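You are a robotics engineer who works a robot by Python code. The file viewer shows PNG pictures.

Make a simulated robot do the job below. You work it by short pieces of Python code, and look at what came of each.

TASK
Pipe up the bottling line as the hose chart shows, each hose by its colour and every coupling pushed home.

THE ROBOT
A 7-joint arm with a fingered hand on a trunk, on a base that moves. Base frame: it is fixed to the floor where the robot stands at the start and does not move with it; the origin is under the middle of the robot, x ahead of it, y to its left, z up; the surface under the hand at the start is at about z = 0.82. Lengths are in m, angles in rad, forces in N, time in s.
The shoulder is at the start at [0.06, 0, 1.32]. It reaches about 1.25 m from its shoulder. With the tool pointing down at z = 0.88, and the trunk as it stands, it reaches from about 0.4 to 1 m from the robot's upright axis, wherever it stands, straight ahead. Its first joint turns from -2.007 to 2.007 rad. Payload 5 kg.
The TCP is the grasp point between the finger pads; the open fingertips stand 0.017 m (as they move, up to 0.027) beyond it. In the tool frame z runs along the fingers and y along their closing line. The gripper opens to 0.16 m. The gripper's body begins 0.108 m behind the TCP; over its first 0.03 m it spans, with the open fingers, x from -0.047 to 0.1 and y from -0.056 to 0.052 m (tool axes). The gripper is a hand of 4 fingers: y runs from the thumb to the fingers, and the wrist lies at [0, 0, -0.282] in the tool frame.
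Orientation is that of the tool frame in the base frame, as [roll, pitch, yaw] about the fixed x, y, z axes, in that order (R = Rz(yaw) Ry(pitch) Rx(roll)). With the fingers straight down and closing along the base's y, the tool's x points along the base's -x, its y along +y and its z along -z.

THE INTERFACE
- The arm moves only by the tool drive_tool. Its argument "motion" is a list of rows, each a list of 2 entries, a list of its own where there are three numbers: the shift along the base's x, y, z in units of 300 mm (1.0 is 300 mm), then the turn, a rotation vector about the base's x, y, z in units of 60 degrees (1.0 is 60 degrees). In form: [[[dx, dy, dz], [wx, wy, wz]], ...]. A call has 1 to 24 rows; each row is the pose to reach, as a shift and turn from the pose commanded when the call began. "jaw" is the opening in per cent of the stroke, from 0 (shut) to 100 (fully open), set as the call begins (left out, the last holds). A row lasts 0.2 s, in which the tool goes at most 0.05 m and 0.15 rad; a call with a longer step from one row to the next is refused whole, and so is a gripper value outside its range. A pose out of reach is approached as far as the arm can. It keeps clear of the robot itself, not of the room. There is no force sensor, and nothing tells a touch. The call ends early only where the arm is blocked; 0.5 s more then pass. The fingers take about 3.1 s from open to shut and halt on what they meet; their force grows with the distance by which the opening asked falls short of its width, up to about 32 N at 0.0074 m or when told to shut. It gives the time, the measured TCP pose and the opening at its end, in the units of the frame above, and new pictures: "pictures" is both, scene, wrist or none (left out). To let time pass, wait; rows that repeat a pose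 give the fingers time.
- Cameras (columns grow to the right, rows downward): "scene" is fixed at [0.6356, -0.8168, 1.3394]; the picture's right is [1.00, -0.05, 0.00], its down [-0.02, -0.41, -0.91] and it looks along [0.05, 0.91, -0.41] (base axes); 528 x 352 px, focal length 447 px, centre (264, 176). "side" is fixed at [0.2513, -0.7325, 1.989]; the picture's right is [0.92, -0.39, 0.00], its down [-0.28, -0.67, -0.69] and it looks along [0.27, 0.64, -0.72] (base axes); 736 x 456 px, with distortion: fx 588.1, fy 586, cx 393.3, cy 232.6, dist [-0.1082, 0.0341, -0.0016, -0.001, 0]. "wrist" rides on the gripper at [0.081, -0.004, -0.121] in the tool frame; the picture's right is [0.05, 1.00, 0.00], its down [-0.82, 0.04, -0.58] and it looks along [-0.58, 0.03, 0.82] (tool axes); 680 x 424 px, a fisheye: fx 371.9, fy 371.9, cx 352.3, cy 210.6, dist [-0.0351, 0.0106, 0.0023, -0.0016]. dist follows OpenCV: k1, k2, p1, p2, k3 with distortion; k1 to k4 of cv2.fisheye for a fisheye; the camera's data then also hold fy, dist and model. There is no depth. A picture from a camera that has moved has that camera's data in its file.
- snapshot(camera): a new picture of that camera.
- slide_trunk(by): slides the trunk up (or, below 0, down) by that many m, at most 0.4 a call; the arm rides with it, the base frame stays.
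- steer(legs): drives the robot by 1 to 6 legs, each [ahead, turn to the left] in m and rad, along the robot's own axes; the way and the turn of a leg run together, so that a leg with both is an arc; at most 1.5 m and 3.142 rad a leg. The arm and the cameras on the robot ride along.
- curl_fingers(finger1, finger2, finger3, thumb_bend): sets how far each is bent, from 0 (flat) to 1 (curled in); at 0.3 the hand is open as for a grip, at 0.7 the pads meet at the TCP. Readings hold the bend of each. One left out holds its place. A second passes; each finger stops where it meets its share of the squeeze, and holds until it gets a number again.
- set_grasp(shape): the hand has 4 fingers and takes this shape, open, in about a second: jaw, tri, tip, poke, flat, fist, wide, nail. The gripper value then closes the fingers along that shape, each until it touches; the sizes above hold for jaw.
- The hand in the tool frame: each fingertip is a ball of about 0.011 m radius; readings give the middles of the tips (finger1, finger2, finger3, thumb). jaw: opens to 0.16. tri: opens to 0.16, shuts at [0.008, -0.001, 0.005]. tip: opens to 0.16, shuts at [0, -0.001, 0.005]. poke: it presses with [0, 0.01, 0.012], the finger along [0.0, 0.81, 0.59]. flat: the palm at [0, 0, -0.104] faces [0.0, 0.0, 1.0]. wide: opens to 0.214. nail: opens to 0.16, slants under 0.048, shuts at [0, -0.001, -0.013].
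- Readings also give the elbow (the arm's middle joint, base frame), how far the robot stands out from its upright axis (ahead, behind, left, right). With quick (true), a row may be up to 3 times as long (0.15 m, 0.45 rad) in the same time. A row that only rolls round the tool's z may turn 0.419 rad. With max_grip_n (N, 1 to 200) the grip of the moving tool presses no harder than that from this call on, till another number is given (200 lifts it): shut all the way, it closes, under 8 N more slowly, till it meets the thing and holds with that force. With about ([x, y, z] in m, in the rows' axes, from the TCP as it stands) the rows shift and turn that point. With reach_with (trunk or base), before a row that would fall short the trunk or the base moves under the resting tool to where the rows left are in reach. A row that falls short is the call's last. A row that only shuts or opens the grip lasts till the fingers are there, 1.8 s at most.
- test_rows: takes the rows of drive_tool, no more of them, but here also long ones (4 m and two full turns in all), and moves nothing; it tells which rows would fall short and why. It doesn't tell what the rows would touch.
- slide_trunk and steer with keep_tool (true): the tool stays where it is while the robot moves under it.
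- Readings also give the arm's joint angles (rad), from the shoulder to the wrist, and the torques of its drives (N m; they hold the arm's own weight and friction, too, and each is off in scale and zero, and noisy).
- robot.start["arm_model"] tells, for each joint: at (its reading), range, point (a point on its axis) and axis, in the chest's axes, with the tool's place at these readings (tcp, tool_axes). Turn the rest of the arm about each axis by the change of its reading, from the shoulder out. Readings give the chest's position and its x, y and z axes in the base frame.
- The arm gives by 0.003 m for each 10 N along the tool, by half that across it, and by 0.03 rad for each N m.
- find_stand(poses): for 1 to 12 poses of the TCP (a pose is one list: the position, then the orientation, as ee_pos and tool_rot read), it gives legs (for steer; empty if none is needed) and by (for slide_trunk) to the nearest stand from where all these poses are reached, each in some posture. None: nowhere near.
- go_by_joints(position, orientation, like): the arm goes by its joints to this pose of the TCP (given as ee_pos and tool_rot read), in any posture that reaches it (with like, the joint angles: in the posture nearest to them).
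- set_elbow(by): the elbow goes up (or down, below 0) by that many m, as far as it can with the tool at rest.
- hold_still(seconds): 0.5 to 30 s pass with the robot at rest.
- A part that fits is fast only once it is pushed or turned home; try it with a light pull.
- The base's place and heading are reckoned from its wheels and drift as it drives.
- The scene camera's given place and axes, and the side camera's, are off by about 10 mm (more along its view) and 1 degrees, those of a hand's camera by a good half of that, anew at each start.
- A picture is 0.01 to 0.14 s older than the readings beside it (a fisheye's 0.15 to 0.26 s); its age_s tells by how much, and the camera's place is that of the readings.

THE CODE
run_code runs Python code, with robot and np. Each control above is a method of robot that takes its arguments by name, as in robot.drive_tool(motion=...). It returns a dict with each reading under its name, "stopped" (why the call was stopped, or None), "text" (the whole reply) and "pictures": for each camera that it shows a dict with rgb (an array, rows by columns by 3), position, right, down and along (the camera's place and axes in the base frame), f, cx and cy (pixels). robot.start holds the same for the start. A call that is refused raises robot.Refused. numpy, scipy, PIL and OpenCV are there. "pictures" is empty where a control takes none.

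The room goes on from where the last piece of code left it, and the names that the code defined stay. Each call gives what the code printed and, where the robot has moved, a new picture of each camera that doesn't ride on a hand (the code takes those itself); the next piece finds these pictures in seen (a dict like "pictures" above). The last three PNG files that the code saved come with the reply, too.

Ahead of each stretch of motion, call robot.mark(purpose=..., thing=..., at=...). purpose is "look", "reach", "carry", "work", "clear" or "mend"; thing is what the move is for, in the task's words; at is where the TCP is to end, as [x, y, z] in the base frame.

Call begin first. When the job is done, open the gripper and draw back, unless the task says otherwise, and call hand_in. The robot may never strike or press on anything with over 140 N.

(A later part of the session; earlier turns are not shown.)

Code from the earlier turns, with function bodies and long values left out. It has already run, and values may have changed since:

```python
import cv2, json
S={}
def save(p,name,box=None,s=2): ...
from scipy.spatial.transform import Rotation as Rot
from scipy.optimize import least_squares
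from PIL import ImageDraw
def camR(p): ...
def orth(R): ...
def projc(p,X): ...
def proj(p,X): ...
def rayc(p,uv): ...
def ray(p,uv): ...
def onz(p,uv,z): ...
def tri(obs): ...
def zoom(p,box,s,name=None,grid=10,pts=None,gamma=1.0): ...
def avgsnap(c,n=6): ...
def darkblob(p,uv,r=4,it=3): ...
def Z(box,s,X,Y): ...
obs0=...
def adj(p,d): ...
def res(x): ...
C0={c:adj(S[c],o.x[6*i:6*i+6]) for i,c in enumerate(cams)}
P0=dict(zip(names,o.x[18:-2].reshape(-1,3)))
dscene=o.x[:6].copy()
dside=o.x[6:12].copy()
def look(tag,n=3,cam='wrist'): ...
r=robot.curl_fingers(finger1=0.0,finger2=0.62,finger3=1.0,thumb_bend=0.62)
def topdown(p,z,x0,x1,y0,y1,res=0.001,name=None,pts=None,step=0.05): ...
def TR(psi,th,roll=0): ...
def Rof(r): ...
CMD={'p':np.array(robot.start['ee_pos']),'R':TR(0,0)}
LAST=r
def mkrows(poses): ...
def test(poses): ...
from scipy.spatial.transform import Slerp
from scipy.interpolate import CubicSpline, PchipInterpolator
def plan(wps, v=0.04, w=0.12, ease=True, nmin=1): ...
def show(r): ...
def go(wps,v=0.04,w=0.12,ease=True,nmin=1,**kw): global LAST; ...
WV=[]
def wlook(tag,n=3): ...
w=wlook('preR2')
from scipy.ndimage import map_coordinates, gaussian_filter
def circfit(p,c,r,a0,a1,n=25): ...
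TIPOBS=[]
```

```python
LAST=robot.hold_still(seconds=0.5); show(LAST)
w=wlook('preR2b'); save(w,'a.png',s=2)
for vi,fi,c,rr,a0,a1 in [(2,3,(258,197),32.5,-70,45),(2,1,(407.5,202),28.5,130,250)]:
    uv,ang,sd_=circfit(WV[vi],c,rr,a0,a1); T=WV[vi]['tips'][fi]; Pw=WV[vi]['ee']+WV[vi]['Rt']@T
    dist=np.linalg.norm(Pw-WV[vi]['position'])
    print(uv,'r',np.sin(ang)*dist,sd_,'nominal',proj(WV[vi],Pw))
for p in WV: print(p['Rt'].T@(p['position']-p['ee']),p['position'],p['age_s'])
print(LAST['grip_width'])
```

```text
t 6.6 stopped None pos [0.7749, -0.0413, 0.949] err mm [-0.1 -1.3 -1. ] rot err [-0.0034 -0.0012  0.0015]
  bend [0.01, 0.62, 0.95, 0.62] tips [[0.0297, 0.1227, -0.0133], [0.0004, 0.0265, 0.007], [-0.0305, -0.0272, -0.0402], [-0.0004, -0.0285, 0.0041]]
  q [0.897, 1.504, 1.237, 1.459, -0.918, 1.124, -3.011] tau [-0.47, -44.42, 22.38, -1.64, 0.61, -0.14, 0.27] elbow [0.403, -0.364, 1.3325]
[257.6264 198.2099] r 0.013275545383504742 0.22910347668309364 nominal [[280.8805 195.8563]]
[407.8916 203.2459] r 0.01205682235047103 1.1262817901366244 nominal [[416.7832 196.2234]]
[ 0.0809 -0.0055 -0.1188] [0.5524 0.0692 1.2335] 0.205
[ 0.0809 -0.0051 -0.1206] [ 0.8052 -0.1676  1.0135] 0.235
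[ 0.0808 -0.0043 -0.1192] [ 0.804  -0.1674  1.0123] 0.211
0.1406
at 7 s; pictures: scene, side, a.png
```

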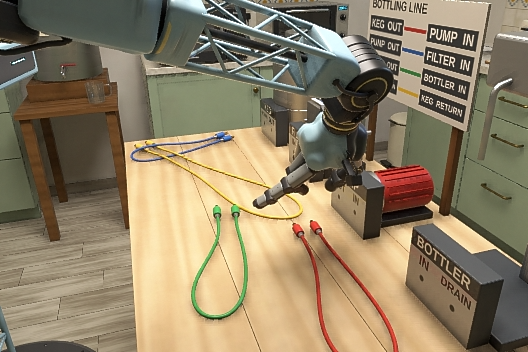

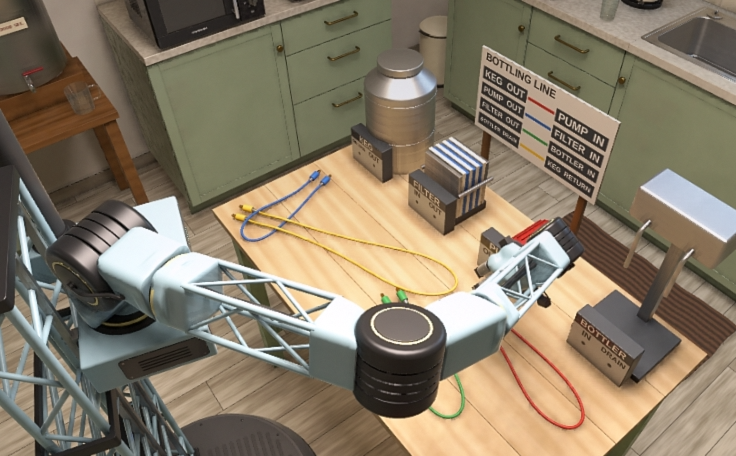

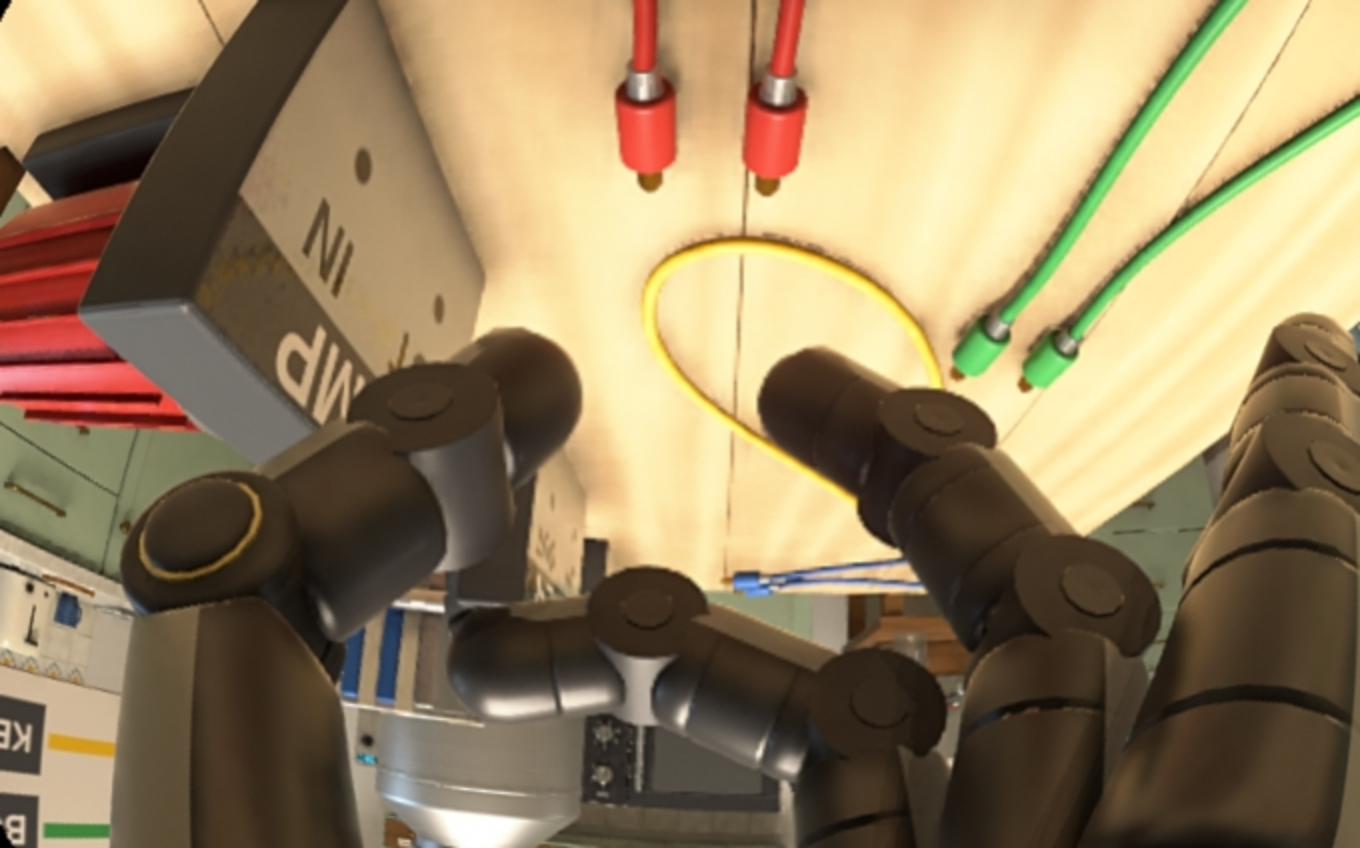

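```python
w0=dict(S['wrist']); w0['ee']=np.array(robot.start['ee_pos']); w0['Rt']=Rof(robot.start); w0['tips']=np.array(robot.start['fingertips']); w0['tag']='start'
WV[0]=w0
TIPOBS=[]
for vi,fi,c,rr,a0,a1 in [(0,3,(119,190),28,-110,10),(0,1,(549,211),22,170,290),(0,0,(573,147),26,150,290),(2,3,(258,197),32.5,-70,45),(2,1,(407.5,202),28.5,130,250)]:
    uv,ang,sd_=circfit(WV[vi],c,rr,a0,a1); T=WV[vi]['tips'][fi]; Pw=WV[vi]['ee']+WV[vi]['Rt']@T
    dist=np.linalg.norm(Pw-WV[vi]['position'])
    print(vi,fi,uv,'r',np.sin(ang)*dist,sd_,'nominal',proj(WV[vi],Pw)); TIPOBS.append((vi,T,uv))
def holeblob(p,uv,r=12):
    # centroid of the dark disc, threshold half way to the local background
    g=p['rgb'].astype(float).mean(2); x0,y0=int(round(uv[0])),int(round(uv[1])); R=int(r)+3
    pa=cv2.resize(g[max(y0-R,0):y0+R+1,max(x0-R,0):x0+R+1],None,fx=6,fy=6,interpolation=cv2.INTER_CUBIC)
    ox,oy=max(x0-R,0),max(y0-R,0); cy,cx=int((uv[1]-oy+.5)*6),int((uv[0]-ox+.5)*6)
    lo=pa[cy-4:cy+5,cx-4:cx+5].min(); bg=np.median(pa)
    n,lab=cv2.connectedComponents((pa<(lo+bg)/2).astype(np.uint8)); m=lab==lab[cy,cx]
    yy,xx=np.nonzero(m); return np.array([(xx.mean()+.5)/6-.5+ox,(yy.mean()+.5)/6-.5+oy])
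WOBS=[] # (view, name, uv, sigma)
for n in obs0:
    if 'wrist' in obs0[n]: WOBS.append((0,n,obs0[n]['wrist'],.4 if n[-2:] in('in','ut') else .7))
ba=(20,20)
WOBS+=[(1,'pump_in',holeblob(WV[1],Z(ba,5,800,307)),.3),(1,'pump_out',holeblob(WV[1],Z(ba,5,993,664),9),.3),(1,'pump_bl',Z(ba,5,1114,575),1.5),(1,'pump_tr',Z(ba,5,358,664),2),(1,'pump_tr2',Z(ba,5,85,682),1.5),
 (1,'fil_out',Z((160,140),3.8,443,413),.7),(1,'R2',np.array([321.6,59.3]),.8),(1,'R1',np.array([385.8,61.0]),.8),(1,'G2',Z((160,140),3.8,1258,122),.8),(1,'G1',Z((160,140),3.8,1391,146),.8),(1,'BB',Z((160,140),3.8,817,564),.8),
 (2,'pump_in',holeblob(WV[2],(181.3,82.3)),.3),(2,'pump_out',holeblob(WV[2],(219,154.5),9),.3)]
CN=np.array([0.081,-0.0043,-0.1205])
CRN=orth(np.mean([p['Rt'].T@camR(p) for p in WV],0))
def wcam(p,he,dv=np.zeros(6)):
    # hand camera with the corrected mount; he: shift (tool axes) and turn (camera axes)
    Rc=orth(camR(p)); Rt=Rc@CRN.T
    pos=.5*(p['position']+p['ee']+Rt@CN)
    Rv=Rot.from_rotvec(dv[3:]).as_matrix()
    q=dict(p); R=Rv@Rc@Rot.from_rotvec(he[3:]).as_matrix(); q['position']=pos+Rt@he[:3]+dv[:3]; q['right'],q['down'],q['along']=R.T
    q['Rtool']=Rv@Rt; q['tcp']=q['position']-q['Rtool']@(CN+he[:3]); return q
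def tcam(he):
    q={k:v for k,v in S['wrist'].items() if k!='rgb'}; R=CRN@Rot.from_rotvec(he[3:]).as_matrix(); q['position']=CN+he[:3]; q['right'],q['down'],q['along']=R.T; return q
HE=np.zeros(6); ZT=.83; ZH=.875
def BA(verbose=True):
    global HE,ZT,ZH,P0,C0,dscene,dside,DV
    names=list(P0); vs=sorted({o[0] for o in WOBS}); nv=len(vs)
    def unpack(x): return x[:6],x[6:12],x[12:18],x[18],x[19],dict(zip(vs,x[20:20+6*nv].reshape(-1,6))),dict(zip(names,x[20+6*nv:].reshape(-1,3)))
    def res(x,det=False):
        a,b,he,zt,zh,dv,P=unpack(x); C={'scene':adj(S['scene'],a),'side':adj(S['side'],b)}
        r=[a[:3]/.008,a[3:]/.012,b[:3]/.008,b[3:]/.012,he[:3]/.005,he[3:]/.009]
        for c in C:
            ns=[n for n in obs0 if c in obs0[n]]
            r.append(((proj(C[c],np.array([P[n] for n in ns]))-np.array([obs0[n][c] for n in ns]))/.5).ravel())
        for n in names:
            if n[-3:] in('_bl','_br') or n=='tab_c': r.append([(P[n][2]-zt)/.0005])
            if n.split('_')[-1] in('in','out','drain','ret'): r.append([(P[n][2]-zh)/.0002])
            if len(n)==2 and n[0] in 'RGB': r.append([(P[n][2]-zt-.0095)/.001])
        for v in vs:
            q=wcam(WV[v],he,dv[v]); ob=[o for o in WOBS if o[0]==v]
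            e=proj(q,np.array([P[o[1]] for o in ob]))-np.array([o[2] for o in ob])
            r+= [(e/np.array([[o[3]] for o in ob])).ravel(),dv[v][:3]/.0006,dv[v][3:]/.002]
            if det: print(v,WV[v]['tag'],dv[v],{o[1]:tuple(np.round(k,1)) for o,k in zip(ob,e)})
        e=proj(tcam(he),np.array([t[1] for t in TIPOBS]))-np.array([t[2] for t in TIPOBS]); r.append(e.ravel()/3)
        if det: print('tips',np.round(e,1).tolist())
        return np.concatenate(r)
    x0=np.r_[dscene,dside,HE,ZT,ZH,np.zeros(6*nv),np.array([P0[n] for n in names]).ravel()]
    o=least_squares(res,x0,loss='soft_l1',x_scale=.001,max_nfev=30)
    dscene,dside,HE,ZT,ZH,DV,P0=unpack(o.x); C0={'scene':adj(S['scene'],dscene),'side':adj(S['side'],dside)}
    sg=np.sqrt(np.diag(np.linalg.inv(o.jac.T@o.jac)))
    print('cost',o.cost,'HE',HE,'+-',sg[12:18],'ZT',ZT,sg[18],'ZH',ZH); 
    if verbose: res(o.x,True)
import warnings; np.set_printoptions(legacy='1.25')
BA()
for n in P0:
    if len(n)==2 or n.split('_')[-1] in('in','out','drain','ret') or 'pump' in n: print(n,P0[n])
```

```text
0 3 [119.6202 192.135 ] r 0.013018933722845473 0.44024689700926856 nominal [[144.8318 191.7329]]
0 1 [548.6685 211.2289] r 0.010870393420342676 0.3537023976650271 nominal [[550.0677 204.0749]]
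0 0 [571.0213 147.1401] r 0.011032494051143104 0.34135609180972737 nominal [[572.1227 146.3541]]
2 3 [257.6264 198.2099] r 0.013275545383504742 0.22910347668309364 nominal [[280.8805 195.8563]]
2 1 [407.8916 203.2459] r 0.01205682235047103 1.1262817901366244 nominal [[416.7832 196.2234]]
cost 24.641963112428044 HE [-0.0035  0.0079  0.0112 -0.0073 -0.0093 -0.0118] +- [0.0009 0.0011 0.0011 0.0032 0.0043 0.0045] ZT 0.8247757143022431 0.0014798596565077482 ZH 0.8684655868293074
0 start [ 0.0002 -0.     -0.0006 -0.0008  0.0007  0.0002] {'pump_in': (0.1, -0.2), 'pump_out': (-0.1, -0.0), 'fil_out': (-0.1, 0.0), 'keg_out': (-0.1, -0.1), 'pump_bl': (-0.3, 0.1), 'pump_br': (0.4, 0.1), 'pump_tl': (-0.1, 0.5), 'pump_tr': (-0.0, -0.2), 'pump_tr2': (0.0, -0.1), 'pump_tl2': (-0.2, -0.4), 'fil_br': (0.2, -0.5), 'R1': (0.1, 0.5), 'R2': (0.1, 0.4), 'G2': (0.3, 0.4)}
1 preR2 [-0.0006 -0.0001  0.0005  0.0013  0.0027  0.    ] {'pump_in': (0.1, -0.0), 'pump_out': (-0.2, -0.0), 'pump_bl': (-1.2, 1.1), 'pump_tr': (-0.7, -0.3), 'pump_tr2': (-0.4, -0.3), 'fil_out': (0.1, 0.5), 'R2': (0.4, 0.5), 'R1': (0.4, 0.9), 'G2': (0.4, 0.0), 'G1': (0.4, 0.0), 'BB': (-0.2, -0.7)}
2 preR2b [ 0.0003 -0.      0.0003  0.0005 -0.0007  0.0001] {'pump_in': (-0.2, -0.0), 'pump_out': (0.2, 0.1)}
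tips [[0.3, -0.7], [-1.2, -2.4], [1.0, -0.3], [2.2, -0.3], [-2.4, -3.7]]
pump_in [ 0.8619 -0.0052  0.8685]
pump_out [0.8434 0.0678 0.8684]
bot_in [ 0.9211 -0.2303  0.8685]
bot_drain [ 0.9402 -0.3034  0.8685]
fil_out [0.7902 0.2736 0.8684]
fil_in [0.7707 0.3439 0.8685]
keg_out [0.721  0.5404 0.8685]
keg_ret [0.7014 0.6102 0.8685]
pump_bl [0.8356 0.1075 0.8247]
pump_br [ 0.8751 -0.0442  0.825 ]
pump_tl [0.8349 0.1079 0.9407]
pump_tr [ 0.8727 -0.044   0.9419]
pump_tr2 [ 0.9093 -0.0347  0.9414]
pump_tl2 [0.8694 0.117  0.9414]
R1 [ 0.7438 -0.0115  0.8337]
R2 [ 0.7823 -0.0027  0.834 ]
G1 [0.5688 0.0814 0.8338]
G2 [0.6105 0.083  0.8345]
BA [0.5539 0.6043 0.8343]
BB [0.5769 0.57   0.8346]
Y1 [0.3039 0.5164 0.8338]
Y2 [0.332  0.5428 0.8346]
at 7 s; pictures: none, as the robot has not moved
```

```python
def chroma(rgb,col):
    f=rgb.astype(float)+3; R,G,B=f[...,0],f[...,1],f[...,2]
    if col=='red': return (R-G)/(R+G),0.33
    if col=='green': return (G-R)/(R+G),0.12
    if col=='blue': return (B-R)/(R+B),0.08
    if col=='yellow': return (G-B)/(G+B),0.36
def contour(p,col,box,thr=None):
    x0,y0,x1,y1=[int(k) for k in box]; x0=max(x0,0); y0=max(y0,0)
    pa=cv2.resize(p['rgb'][y0:y1,x0:x1].astype(np.float32),None,fx=4,fy=4,interpolation=cv2.INTER_CUBIC).clip(0,255)
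    c,t=chroma(pa,col); m=(c>(thr or t)).astype(np.uint8)
    cs,_=cv2.findContours(m,cv2.RETR_LIST,cv2.CHAIN_APPROX_NONE)
    pts=np.concatenate([k[:,0] for k in cs if len(k)>30]).astype(float)
    ok=(pts[:,0]>0)&(pts[:,1]>0)&(pts[:,0]<m.shape[1]-1)&(pts[:,1]<m.shape[0]-1)
    return ((pts[ok]+.5)/4-.5+[x0,y0])[::2]
def axis(psi,pit=0): 
    a,b=np.radians([psi,pit]); return np.array([np.cos(a)*np.cos(b),np.sin(a)*np.cos(b),np.sin(b)])
def ring(c,a,r,n=48):
    u=np.cross(a,[0,0,1.]); u/=np.linalg.norm(u); v=np.cross(u,a); t=np.linspace(0,2*np.pi,n,endpoint=False)
    return c+r*(np.outer(np.cos(t),u)+np.outer(np.sin(t),v))
from scipy.spatial import ConvexHull
def hull_sd(uv,pts):
    h=ConvexHull(uv); return (pts@h.equations[:,:2].T+h.equations[:,2]).max(1)
def body_uv(q,c,a,rb,L): return proj(q,np.vstack([ring(c+a*L/2,a,rb),ring(c-a*L/2,a,rb)]))
RB,LB=.0095,.03
def fit_table(q,col,c0,psi0,free=False,thr=None,zc=None):
    x=np.array([c0[0],c0[1],psi0,RB,LB])
    def mod(x):
        rb,L=(x[3],x[4]) if free else (RB,LB)
        return np.array([x[0],x[1],(zc or ZT+rb)]),axis(x[2]),rb,L
    uv=body_uv(q,*mod(x)); pts=contour(q,col,np.r_[uv.min(0)-14,uv.max(0)+14],thr)
    for gate,fs in((9,3),(4,1),(2,.5)):
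        k=np.abs(hull_sd(body_uv(q,*mod(x)),pts))<gate
        o=least_squares(lambda x:hull_sd(body_uv(q,*mod(x)),pts[k]),x,loss='cauchy',f_scale=fs,x_scale=[.001,.001,1,.001,.001]); x=o.x
    return mod(x)+(x[2],np.median(np.abs(o.fun)),pts)
def overlay(q,box,s,curves,pts=None,name='a.png',gamma=1,flip=False):
    im=zoom(q,tuple(int(k) for k in box),s,gamma=gamma); d=ImageDraw.Draw(im); b=np.array([int(box[0]),int(box[1])])
    for cu in curves:
        for u in (cu-b+.5)*s: d.ellipse([u[0]-1,u[1]-1,u[0]+1,u[1]+1],fill=(0,255,255))
    if pts is not None:
        for u in (pts-b+.5)*s: d.point(list(u),fill=(255,255,255))
    im.save(name); return im
for vi in (0,1,2):
    q=wcam(WV[vi],HE,DV[vi]); cur=[];pp=[]
    for n,col,ps in(('R2','red',101),('R1','red',103),('G2','green',90),('G1','green',92)):
        if vi==0 and n=='G1': continue
        c,a,rb,L,psi,e,pts=fit_table(q,col,P0[n],ps,True); print(vi,n,c,round(psi,1),round(rb,4),round(L,4),round(e,2))
        cur.append(body_uv(q,c,a,rb,L)); cur.append(proj(q,c+np.outer([L/2+.005,L/2+.01,L/2+.015,L/2+.02],a))); pp.append(pts)
    if vi==0: overlay(q,(240,10,400,190),6,cur,np.vstack(pp),'a.png')
    if vi==2: overlay(q,(290,15,420,110),10,cur,np.vstack(pp),'b.png')
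```

```text
0 R2 [ 0.782  -0.0098  0.8309] 104.1 0.0061 0.0384 0.34
0 R1 [ 0.7435 -0.0117  0.8333] 102.8 0.0085 0.0247 0.16
0 G2 [0.6103 0.0826 0.8332] 95.0 0.0084 0.0271 0.11
1 R2 [ 0.7826 -0.0035  0.8334] 103.2 0.0086 0.0283 0.15
1 R1 [ 0.7444 -0.0123  0.8333] 103.1 0.0086 0.0288 0.22
1 G2 [0.61  0.082 0.833] 97.6 0.0082 0.0308 0.16
1 G1 [0.5689 0.0794 0.833 ] 97.9 0.0082 0.0326 0.16
2 R2 [ 0.7828 -0.003   0.8333] 102.5 0.0086 0.0286 0.19
2 R1 [ 0.7447 -0.0115  0.8333] 102.7 0.0085 0.0287 0.21
2 G2 [0.6118 0.0812 0.8329] 97.0 0.0082 0.0346 0.17
2 G1 [0.5711 0.0793 0.833 ] 98.4 0.0082 0.0344 0.19
at 7 s; pictures: a.png, b.png
```

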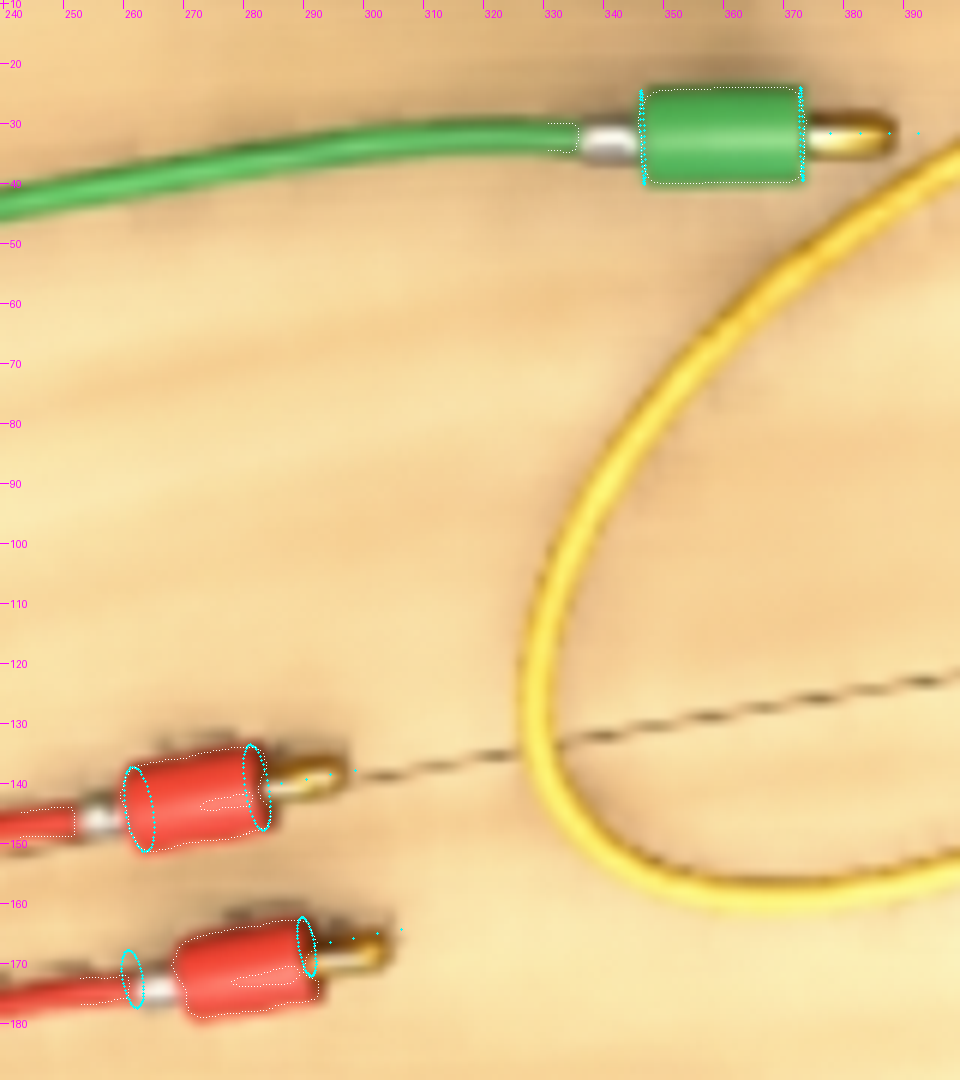

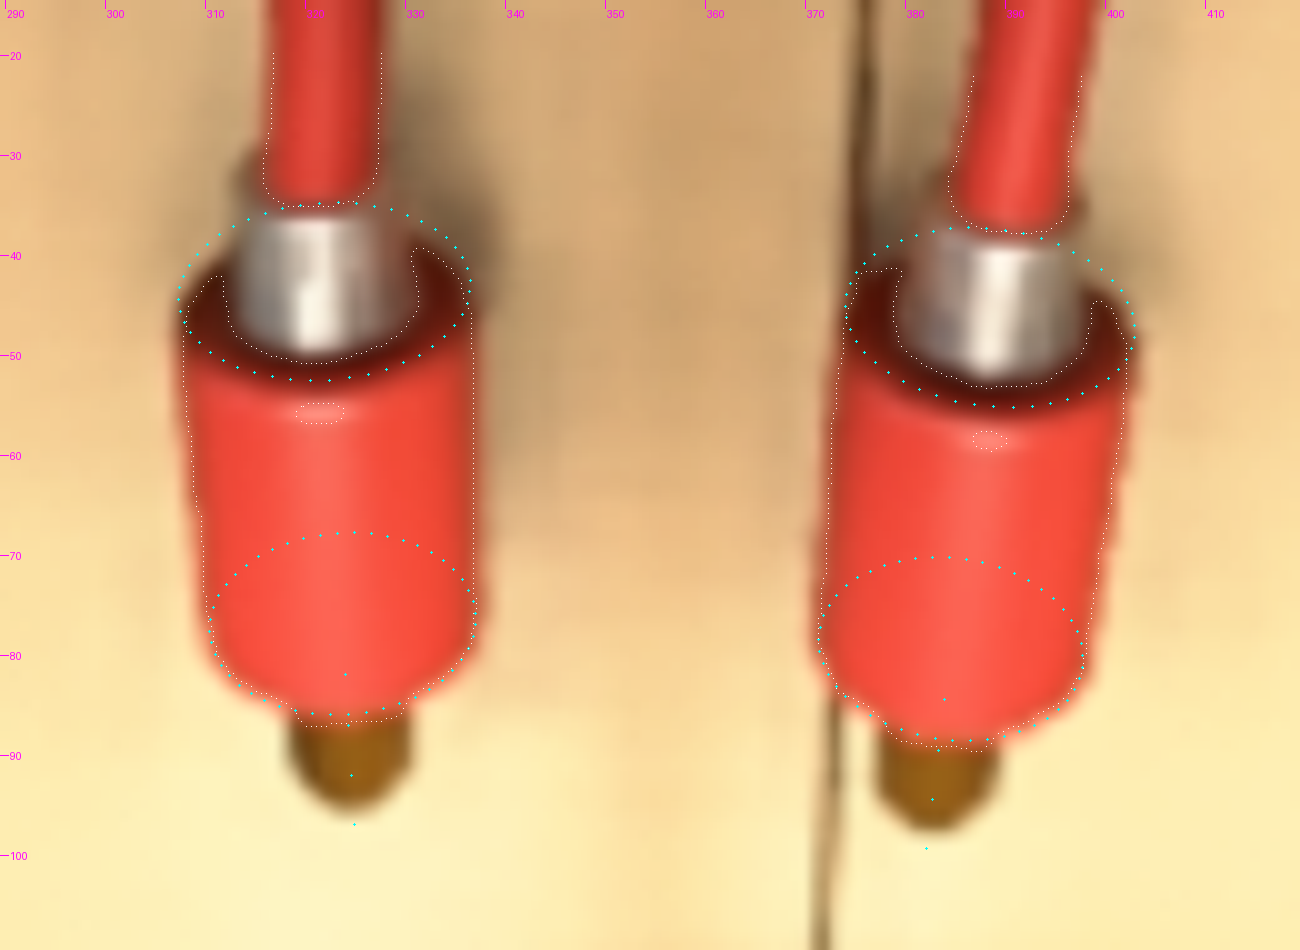

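```python
RB,LB,LP=.0088,.028,.0165
tc=tcam(HE)
def onx(uv,x):
    d=ray(tc,uv); return tc['position']+d*(x-tc['position'][0])/d[0]
for n,uv,x in [('f2 tip',(407.9,203.2),0),('f2 dip',(469,208),.013),('f2 pip',(546,295),.0145),('th tip',(257.6,198.2),0),('th dip',(210,200),.015),('th pip',(100,265),.018),('f3 dip',(322,304),-.017),('f3 pip',(437,348),-.0155),('f3 tip',(253,330),-.03)]:
    print(n,onx(uv,x))
print('hole line',np.polyfit([P0[n][1] for n in P0 if n.split('_')[-1] in('in','out','drain','ret')],[P0[n][0] for n in P0 if n.split('_')[-1] in('in','out','drain','ret')],1))
print(robot.curl_fingers.__doc__)
```

```text
f2 tip [0.     0.0273 0.0052]
f2 dip [ 0.013   0.0435 -0.0147]
f2 pip [ 0.0145  0.0556 -0.0538]
th tip [ 0.     -0.0291  0.0032]
th dip [ 0.015  -0.0377 -0.0208]
th pip [ 0.018  -0.0576 -0.0559]
f3 dip [-0.017  -0.0021 -0.031 ]
f3 pip [-0.0155  0.0336 -0.0484]
f3 tip [-0.03   -0.0264 -0.0349]
hole line [-0.2606  0.861 ]
None
at 7 s; pictures: none, as the robot has not moved
```

```python
TH,ROLL=33,3
def grasp_pose(c,psi,back=0.005,lat=0.0,h=0.018,th=None,roll=None):
    R=TR(psi,TH if th is None else th,ROLL if roll is None else roll); a=axis(psi); l=np.array([-a[1],a[0],0])
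    off=R@np.array([0,0,.0052])
    p=np.array([c[0],c[1],0])-back*a-np.array([off[0],off[1],0])+lat*l; p[2]=ZT+h
    return p,R
cR2=np.array([0.7827,-0.0032,0.8336])
go([grasp_pose(cR2,103,lat=-0.007,h=0.048)],v=0.03)
w=wlook('aboveR2'); q=wcam(w,HE); cur=[];pp=[]
for n,c0 in(('R2',cR2),('R1',P0['R1'])):
    c,a,rb,L,psi,e,pts=fit_table(q,'red',c0,103,True); print(n,c,round(psi,1),round(rb,4),round(L,4),round(e,2))
    cur.append(body_uv(q,c,a,rb,L)); pp.append(pts)
overlay(q,(150,40,560,330),3.6,cur,np.vstack(pp),'a.png')
```

```text
t 7.9 stopped None pos [0.7875, -0.0116, 0.8728] err mm [-4.  -2.4  0. ] rot err [ 0.0067 -0.0242 -0.0174]
  bend [0.01, 0.62, 1.0, 0.63] tips [[0.0297, 0.1227, -0.0133], [0.0004, 0.0265, 0.007], [-0.03, -0.0249, -0.0529], [-0.0008, -0.0263, 0.004]]
  q [0.85, 1.787, 1.414, 1.312, -1.154, 1.269, -3.0] tau [-4.8, -44.2, 24.12, -1.67, 0.46, -3.75, 0.31] elbow [0.4116, -0.3357, 1.2096]
R2 [ 0.785  -0.0068  0.833 ] 102.3 0.0083 0.0258 0.18
R1 [ 0.7483 -0.015   0.833 ] 102.5 0.0082 0.0249 0.24
at 8 s; pictures: scene, side, a.png
```

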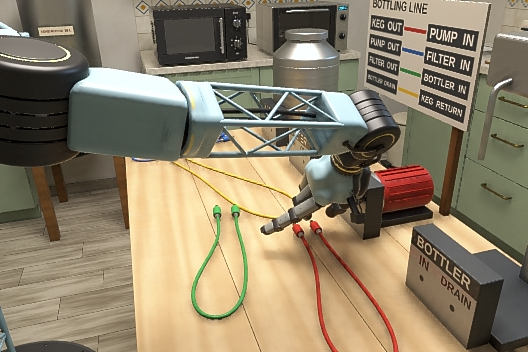

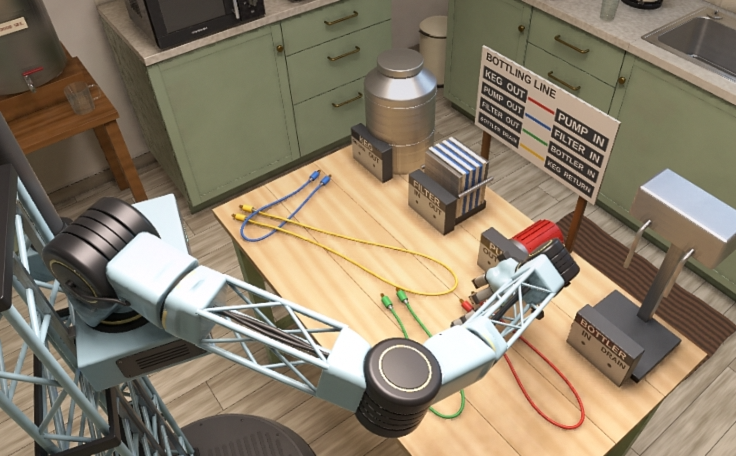

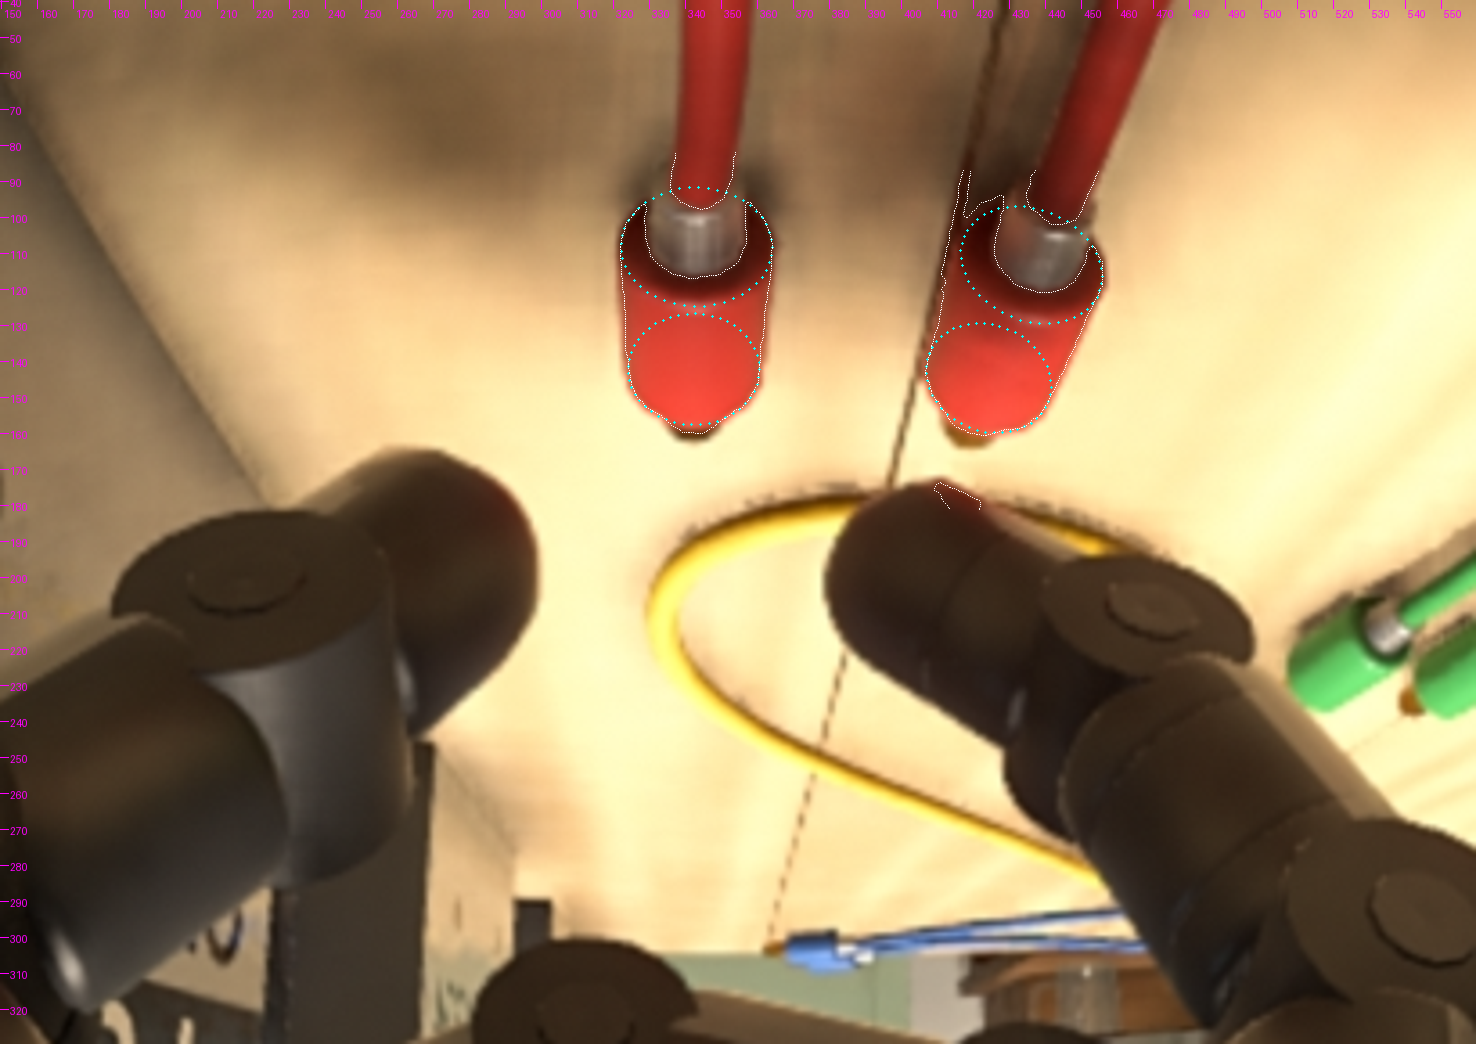

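```python
NP=np.array([1,.2606,0]); NP/=np.linalg.norm(NP); TP=np.array([-NP[1],NP[0],0]); PSI=np.degrees(np.arctan2(NP[1],NP[0]))
def dface(X): return (P0['pump_in']-X)@NP
Rm=Rof(LAST); pm=np.array(LAST['ee_pos'])
for n,T in [('pip',(0,-.0555,-.056)),('thbase',(0,-.042,-.11)),('body',(0,-.056,-.12)),('cam',(.0775,0,-.11))]:
    X=pm+Rm@np.array(T); print(n,X,'to face',round(dface(X),4),'along',round((X-P0['pump_in'])@TP,4))
print('f3 dip',onx((311,321),-.017),PSI)
sc2=look('s',cam='scene')
zoom(sc2,(250,140,440,250),7,'a.png',pts=proj(C0['scene'],np.array([P0[n] for n in('pump_br','pump_tr','pump_tr2')])),gamma=.7)
save(w,'b.png',s=2)
```

```text
pip [ 0.8494 -0.0297  0.9182] to face 0.0183 along -0.0206
thbase [ 0.8435 -0.0611  0.9638] to face 0.0319 along -0.0495
body [ 0.8586 -0.0634  0.9718] to face 0.0179 along -0.0556
cam [ 0.8148 -0.1336  0.9227] to face 0.0779 along -0.1124
f3 dip [-0.017  -0.0051 -0.0383] 14.606412190465372
at 8 s; pictures: a.png, b.png
```

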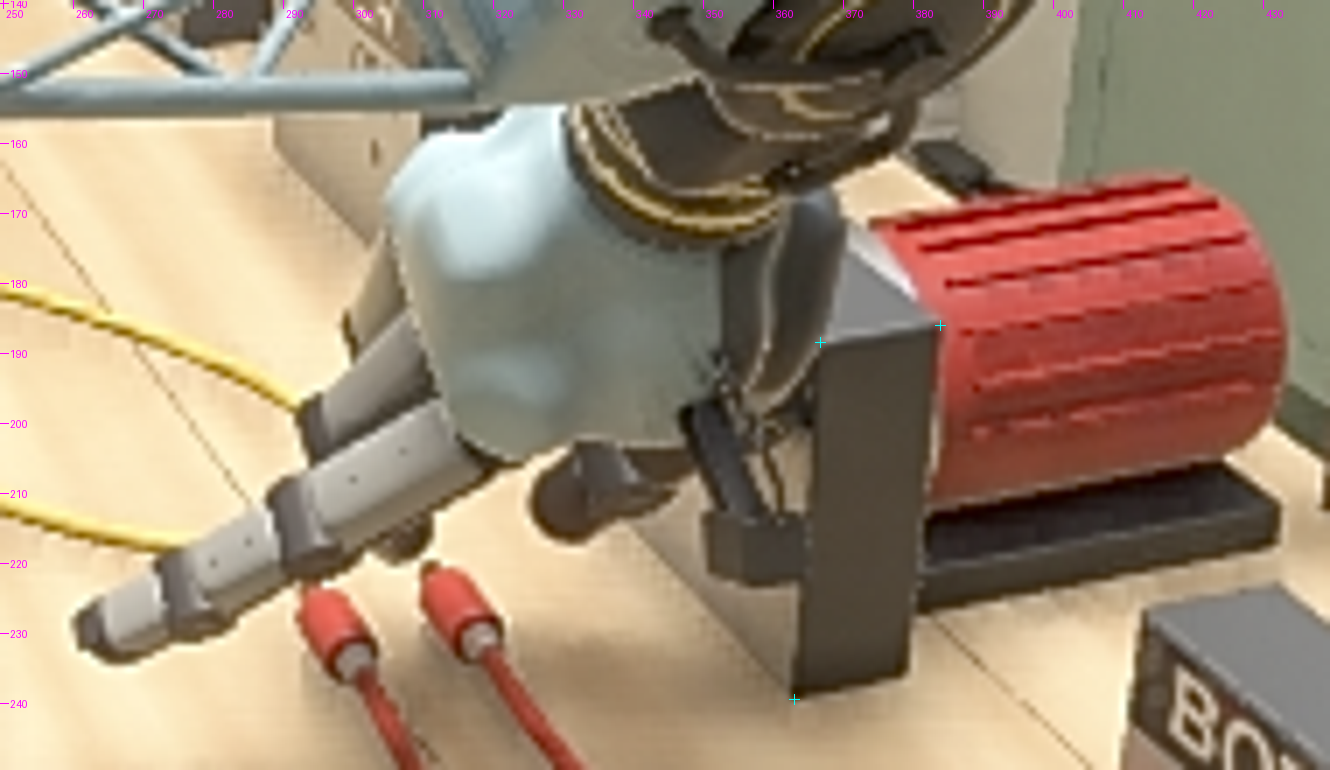

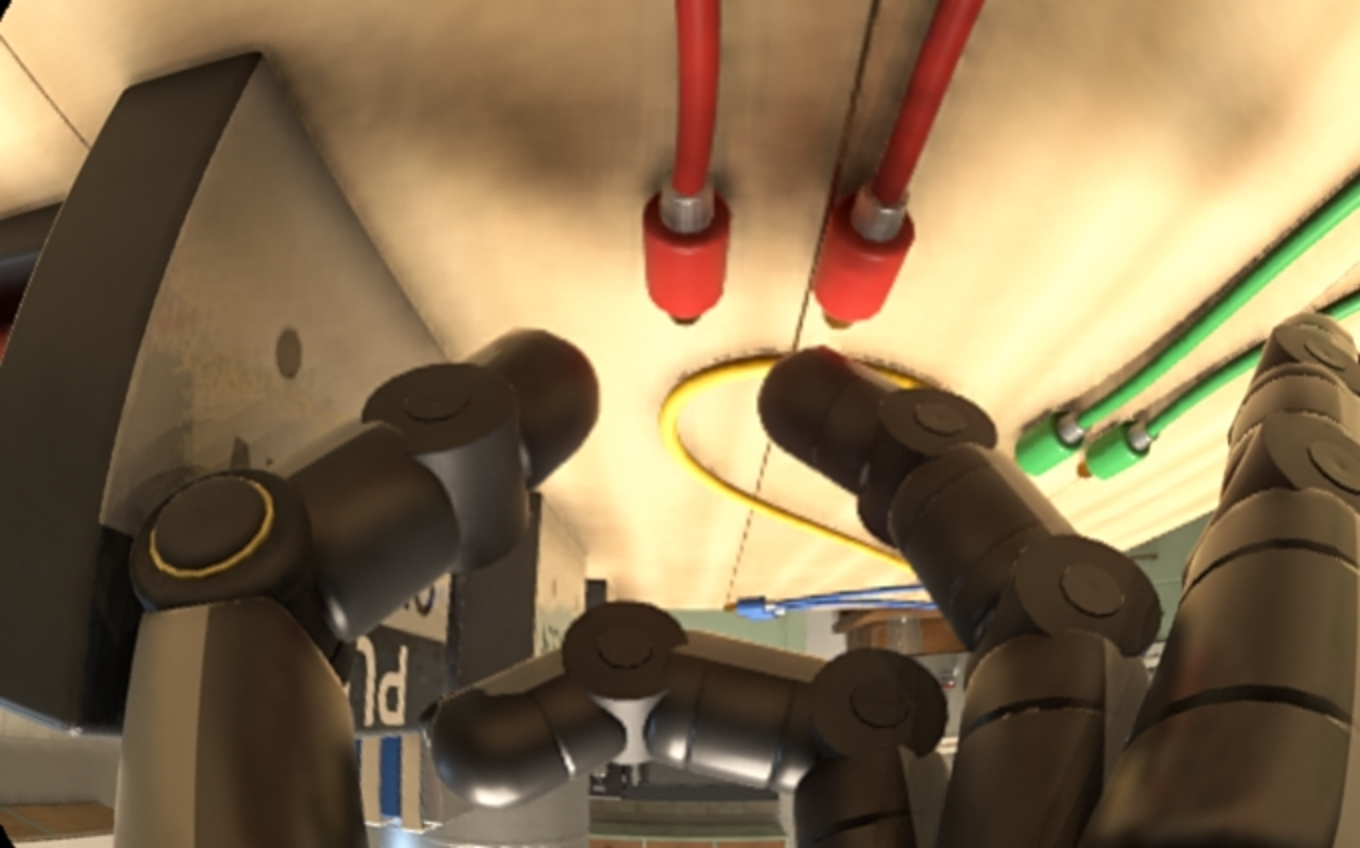

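```python
TH,ROLL=32,4
cR1=np.array([0.7447,-0.0118,0.8336])
robot.mark(purpose='reach',thing='red hose coupling',at=[0.73,-0.022,0.844])
go([grasp_pose(cR1,102.5,lat=0.009,h=0.044)],v=0.02)
w=wlook('aboveR1'); q=wcam(w,HE); cur=[];pp=[]
for n,c0 in(('R2',cR2),('R1',cR1)):
    c,a,rb,L,psi,e,pts=fit_table(q,'red',c0,103,True); print(n,c,round(psi,1),round(rb,4),round(L,4),round(e,2))
    cur.append(body_uv(q,c,a,rb,L)); pp.append(pts)
overlay(q,(60,40,560,330),3.0,cur+[proj(q,np.array([P0['pump_in'],P0['pump_out'],P0['G2'],P0['pump_br']]))],np.vstack(pp),'a.png')
save(w,'b.png',s=2)
```

```text
t 9.2 stopped None pos [0.7381, -0.0208, 0.8671] err mm [ 0.2  0.5 -1.7] rot err [ 0.0012 -0.0012 -0.0007]
  bend [0.01, 0.62, 1.0, 0.61] tips [[0.0297, 0.1227, -0.0133], [0.0004, 0.0265, 0.007], [-0.03, -0.0249, -0.0529], [0.0, -0.0286, 0.0042]]
  q [0.932, 1.766, 1.365, 1.454, -1.168, 1.255, -2.936] tau [-1.43, -40.55, 23.89, -0.13, 0.75, -0.06, 0.16] elbow [0.3852, -0.3689, 1.2134]
R2 [ 0.7806 -0.0059  0.8332] 101.1 0.0085 0.0275 0.35
R1 [ 0.7436 -0.0153  0.8331] 102.5 0.0084 0.0269 0.23
at 9 s; pictures: scene, side, a.png, b.png
```

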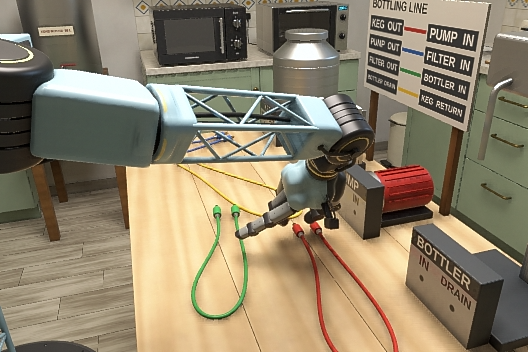

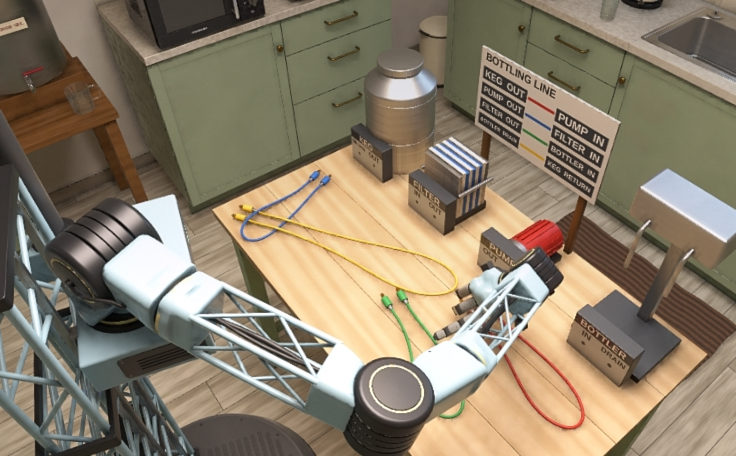

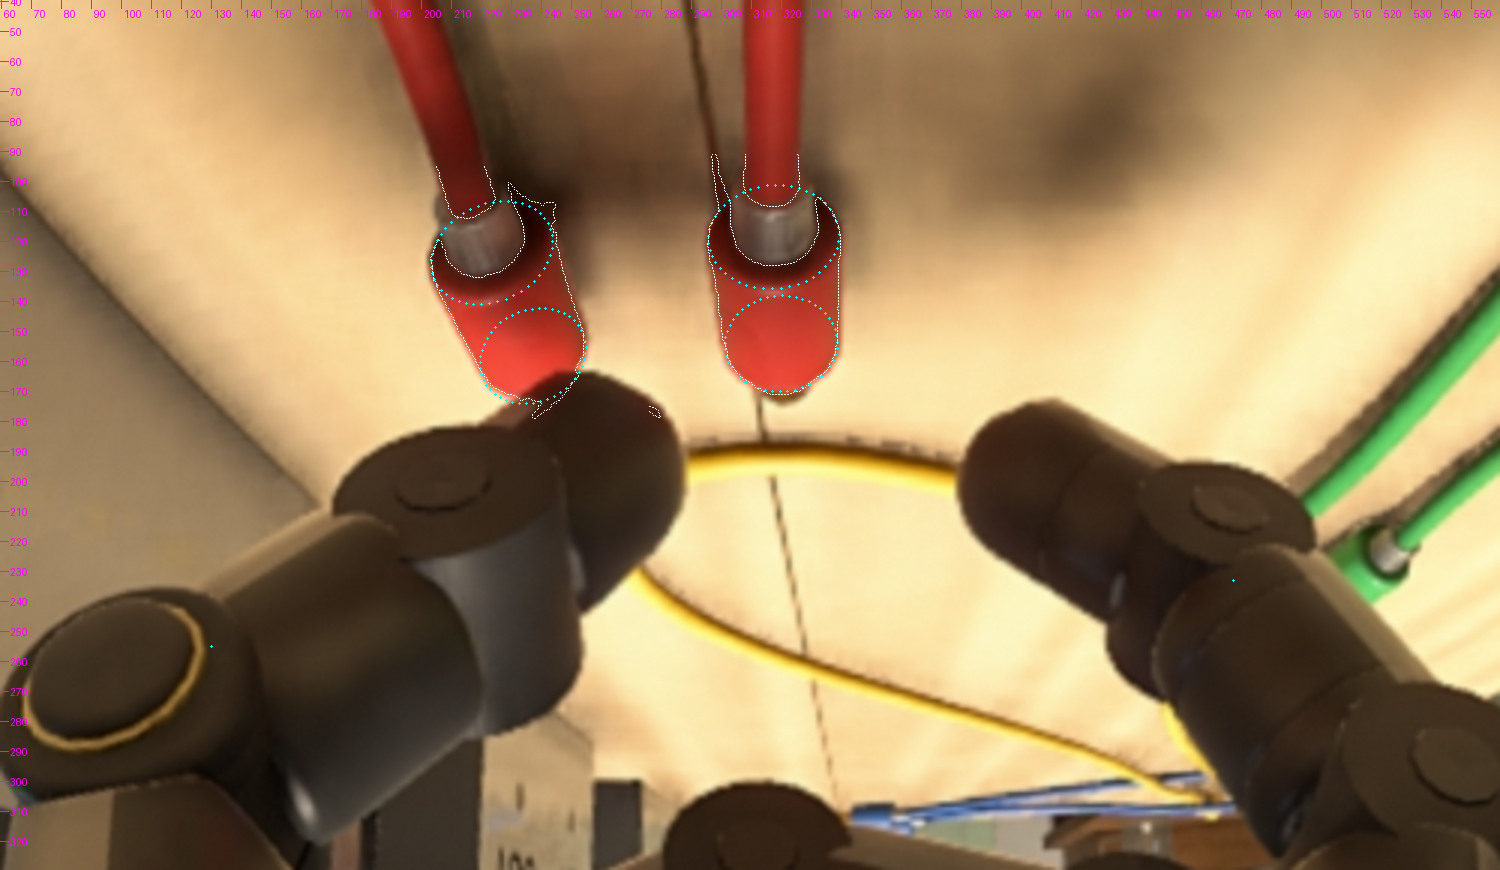

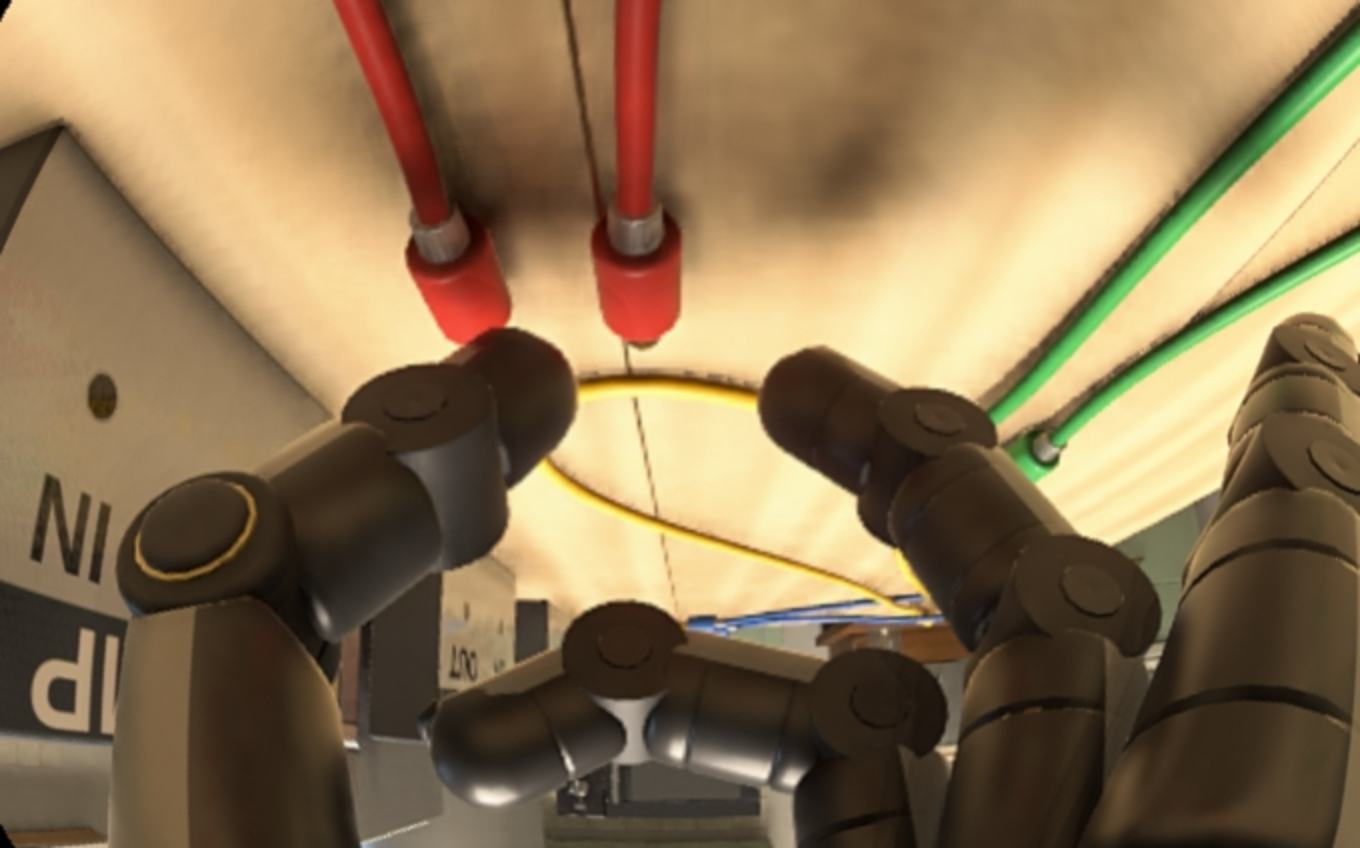

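```python
import inspect
WOBS=[o for o in WOBS if not (o[0]>0 and o[1] in('R1','R2'))]
RB,LB=.0085,.028
for vi in (1,2,3,4):
    q=wcam(WV[vi],HE)
    for n,c0 in(('R2',cR2),('R1',cR1)):
        c,a,rb,L,psi,e,pts=fit_table(q,'red',c0,103,True)
        WOBS.append((vi,n,proj(q,c)[0],.6))
WOBS+=[(3,'pump_in',holeblob(WV[3],(144,176),16),.4),(3,'pump_br',np.array([130.,25.5]),1.2),(4,'pump_in',holeblob(WV[4],(51,198),15),.4),(4,'pump_br',np.array([31.3,60.5]),1.2),(4,'fil_out',np.array([233.,305]),.7),(4,'fil_in',np.array([250.2,313]),.8)]
BA()
for n in('R1','R2','pump_in','pump_out','fil_out','keg_out'): print(n,P0[n])
q=wcam(WV[4],HE,DV[4])
for n,c0 in(('R2',cR2),('R1',cR1)):
    c,a,rb,L,psi,e,pts=fit_table(q,'red',c0,103,True); print(n,c,round(psi,1),round(rb,4),round(L,4),round(e,2))
print(q['tcp'],CMD['p'])
for v in DV: print(wcam(WV[v],HE,DV[v])['tcp']-WV[v]['ee'])
```

```text
cost 37.40718968040754 HE [-0.0032  0.0074  0.0109 -0.0044 -0.0045 -0.013 ] +- [0.0008 0.0011 0.0011 0.0022 0.004  0.0042] ZT 0.820379904894391 0.0011879541387640599 ZH 0.8650015585817559
0 start [-0.0001  0.0003 -0.0003  0.0001  0.0011  0.0016] {'pump_in': (0.1, 0.1), 'pump_out': (0.0, 0.0), 'fil_out': (-0.1, -0.1), 'keg_out': (-0.1, -0.1), 'pump_bl': (-0.2, 0.1), 'pump_br': (0.6, -0.4), 'pump_tl': (-0.0, 0.4), 'pump_tr': (-0.1, 0.0), 'pump_tr2': (-0.1, 0.3), 'pump_tl2': (-0.1, -0.4), 'fil_br': (0.3, -0.5), 'R1': (0.2, 0.0), 'R2': (0.0, 0.1), 'G2': (0.3, 0.1)}
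1 preR2 [-0.0005  0.0002 -0.0004  0.0011  0.0024 -0.0019] {'pump_in': (0.1, -0.1), 'pump_out': (-0.1, -0.0), 'pump_bl': (-1.3, 1.0), 'pump_tr': (0.3, -1.2), 'pump_tr2': (0.5, -1.1), 'fil_out': (-0.1, 0.8), 'G2': (0.1, -0.2), 'G1': (0.1, -0.2), 'BB': (-0.5, -0.3), 'R2': (0.2, 0.8), 'R1': (-0.1, 0.4)}
2 preR2b [ 0.0005 -0.0003 -0.     -0.0005 -0.0005 -0.0006] {'pump_in': (-0.2, -0.1), 'pump_out': (0.1, -0.0), 'R2': (0.1, 0.5), 'R1': (-0.0, -0.2)}
3 aboveR2 [-0.0006 -0.0006  0.0014  0.0005  0.0021  0.0002] {'R2': (0.2, 0.2), 'R1': (0.4, 0.4), 'pump_in': (-0.1, -0.1), 'pump_br': (-0.9, -0.6)}
4 aboveR1 [ 0.0007  0.0004  0.0001  0.0003 -0.0067  0.0012] {'R2': (-0.6, -1.1), 'R1': (-0.1, -0.1), 'pump_in': (0.2, 0.2), 'pump_br': (-0.3, 0.9), 'fil_out': (0.1, 0.1), 'fil_in': (0.3, 0.2)}
tips [[0.1, 0.2], [-2.4, -0.9], [-0.3, 1.5], [2.1, 0.9], [-3.0, -2.2]]
R1 [ 0.7439 -0.01    0.8289]
R2 [ 0.7826 -0.0012  0.8295]
pump_in [ 0.8633 -0.0031  0.865 ]
pump_out [0.8441 0.0705 0.865 ]
fil_out [0.79   0.2782 0.865 ]
keg_out [0.7193 0.5494 0.865 ]
R2 [ 0.7825 -0.0006  0.8292] 101.0 0.0088 0.0307 0.49
R1 [ 0.7439 -0.0103  0.8291] 102.8 0.0087 0.0281 0.24
[ 0.7395 -0.0215  0.8668] [ 0.7379 -0.0213  0.8688]
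[-0.0001 -0.0002 -0.0012]
[ 0.0001  0.0004 -0.0001]
[ 0.0005  0.0001 -0.0007]
[-0.     -0.0013  0.0013]
[ 0.0014 -0.0007 -0.0003]
at 9 s; pictures: none, as the robot has not moved
```

```python
RB,LB=.0088,.028
def corr(pose,e): return (pose[0]-e,pose[1])
e=np.array([0.001,-0.0004,-0.0015]); cR1=np.array([0.7439,-0.0102,0.829])
go([corr(grasp_pose(cR1,102.6,lat=l,h=h),e) for l,h in((0.0095,0.027),(0.0125,0.0235),(0.0165,0.019))],v=0.007)
w=wlook('atR1'); save(w,'a.png',s=2)
```

```text
t 10.9 stopped None pos [0.7306, -0.0209, 0.8418] err mm [1.8 0.  0.9] rot err [ 0.005  -0.0049 -0.0001]
  bend [0.0, 0.62, 1.0, 0.62] tips [[0.0299, 0.1251, -0.014], [0.0004, 0.0265, 0.007], [-0.03, -0.0249, -0.0529], [0.0, -0.0286, 0.0042]]
  q [0.941, 1.794, 1.342, 1.456, -1.19, 1.23, -2.95] tau [0.7, -38.6, 18.48, -0.07, -0.01, 0.56, 0.39] elbow [0.3796, -0.3657, 1.2008]
at 11 s; pictures: scene, side, a.png
```

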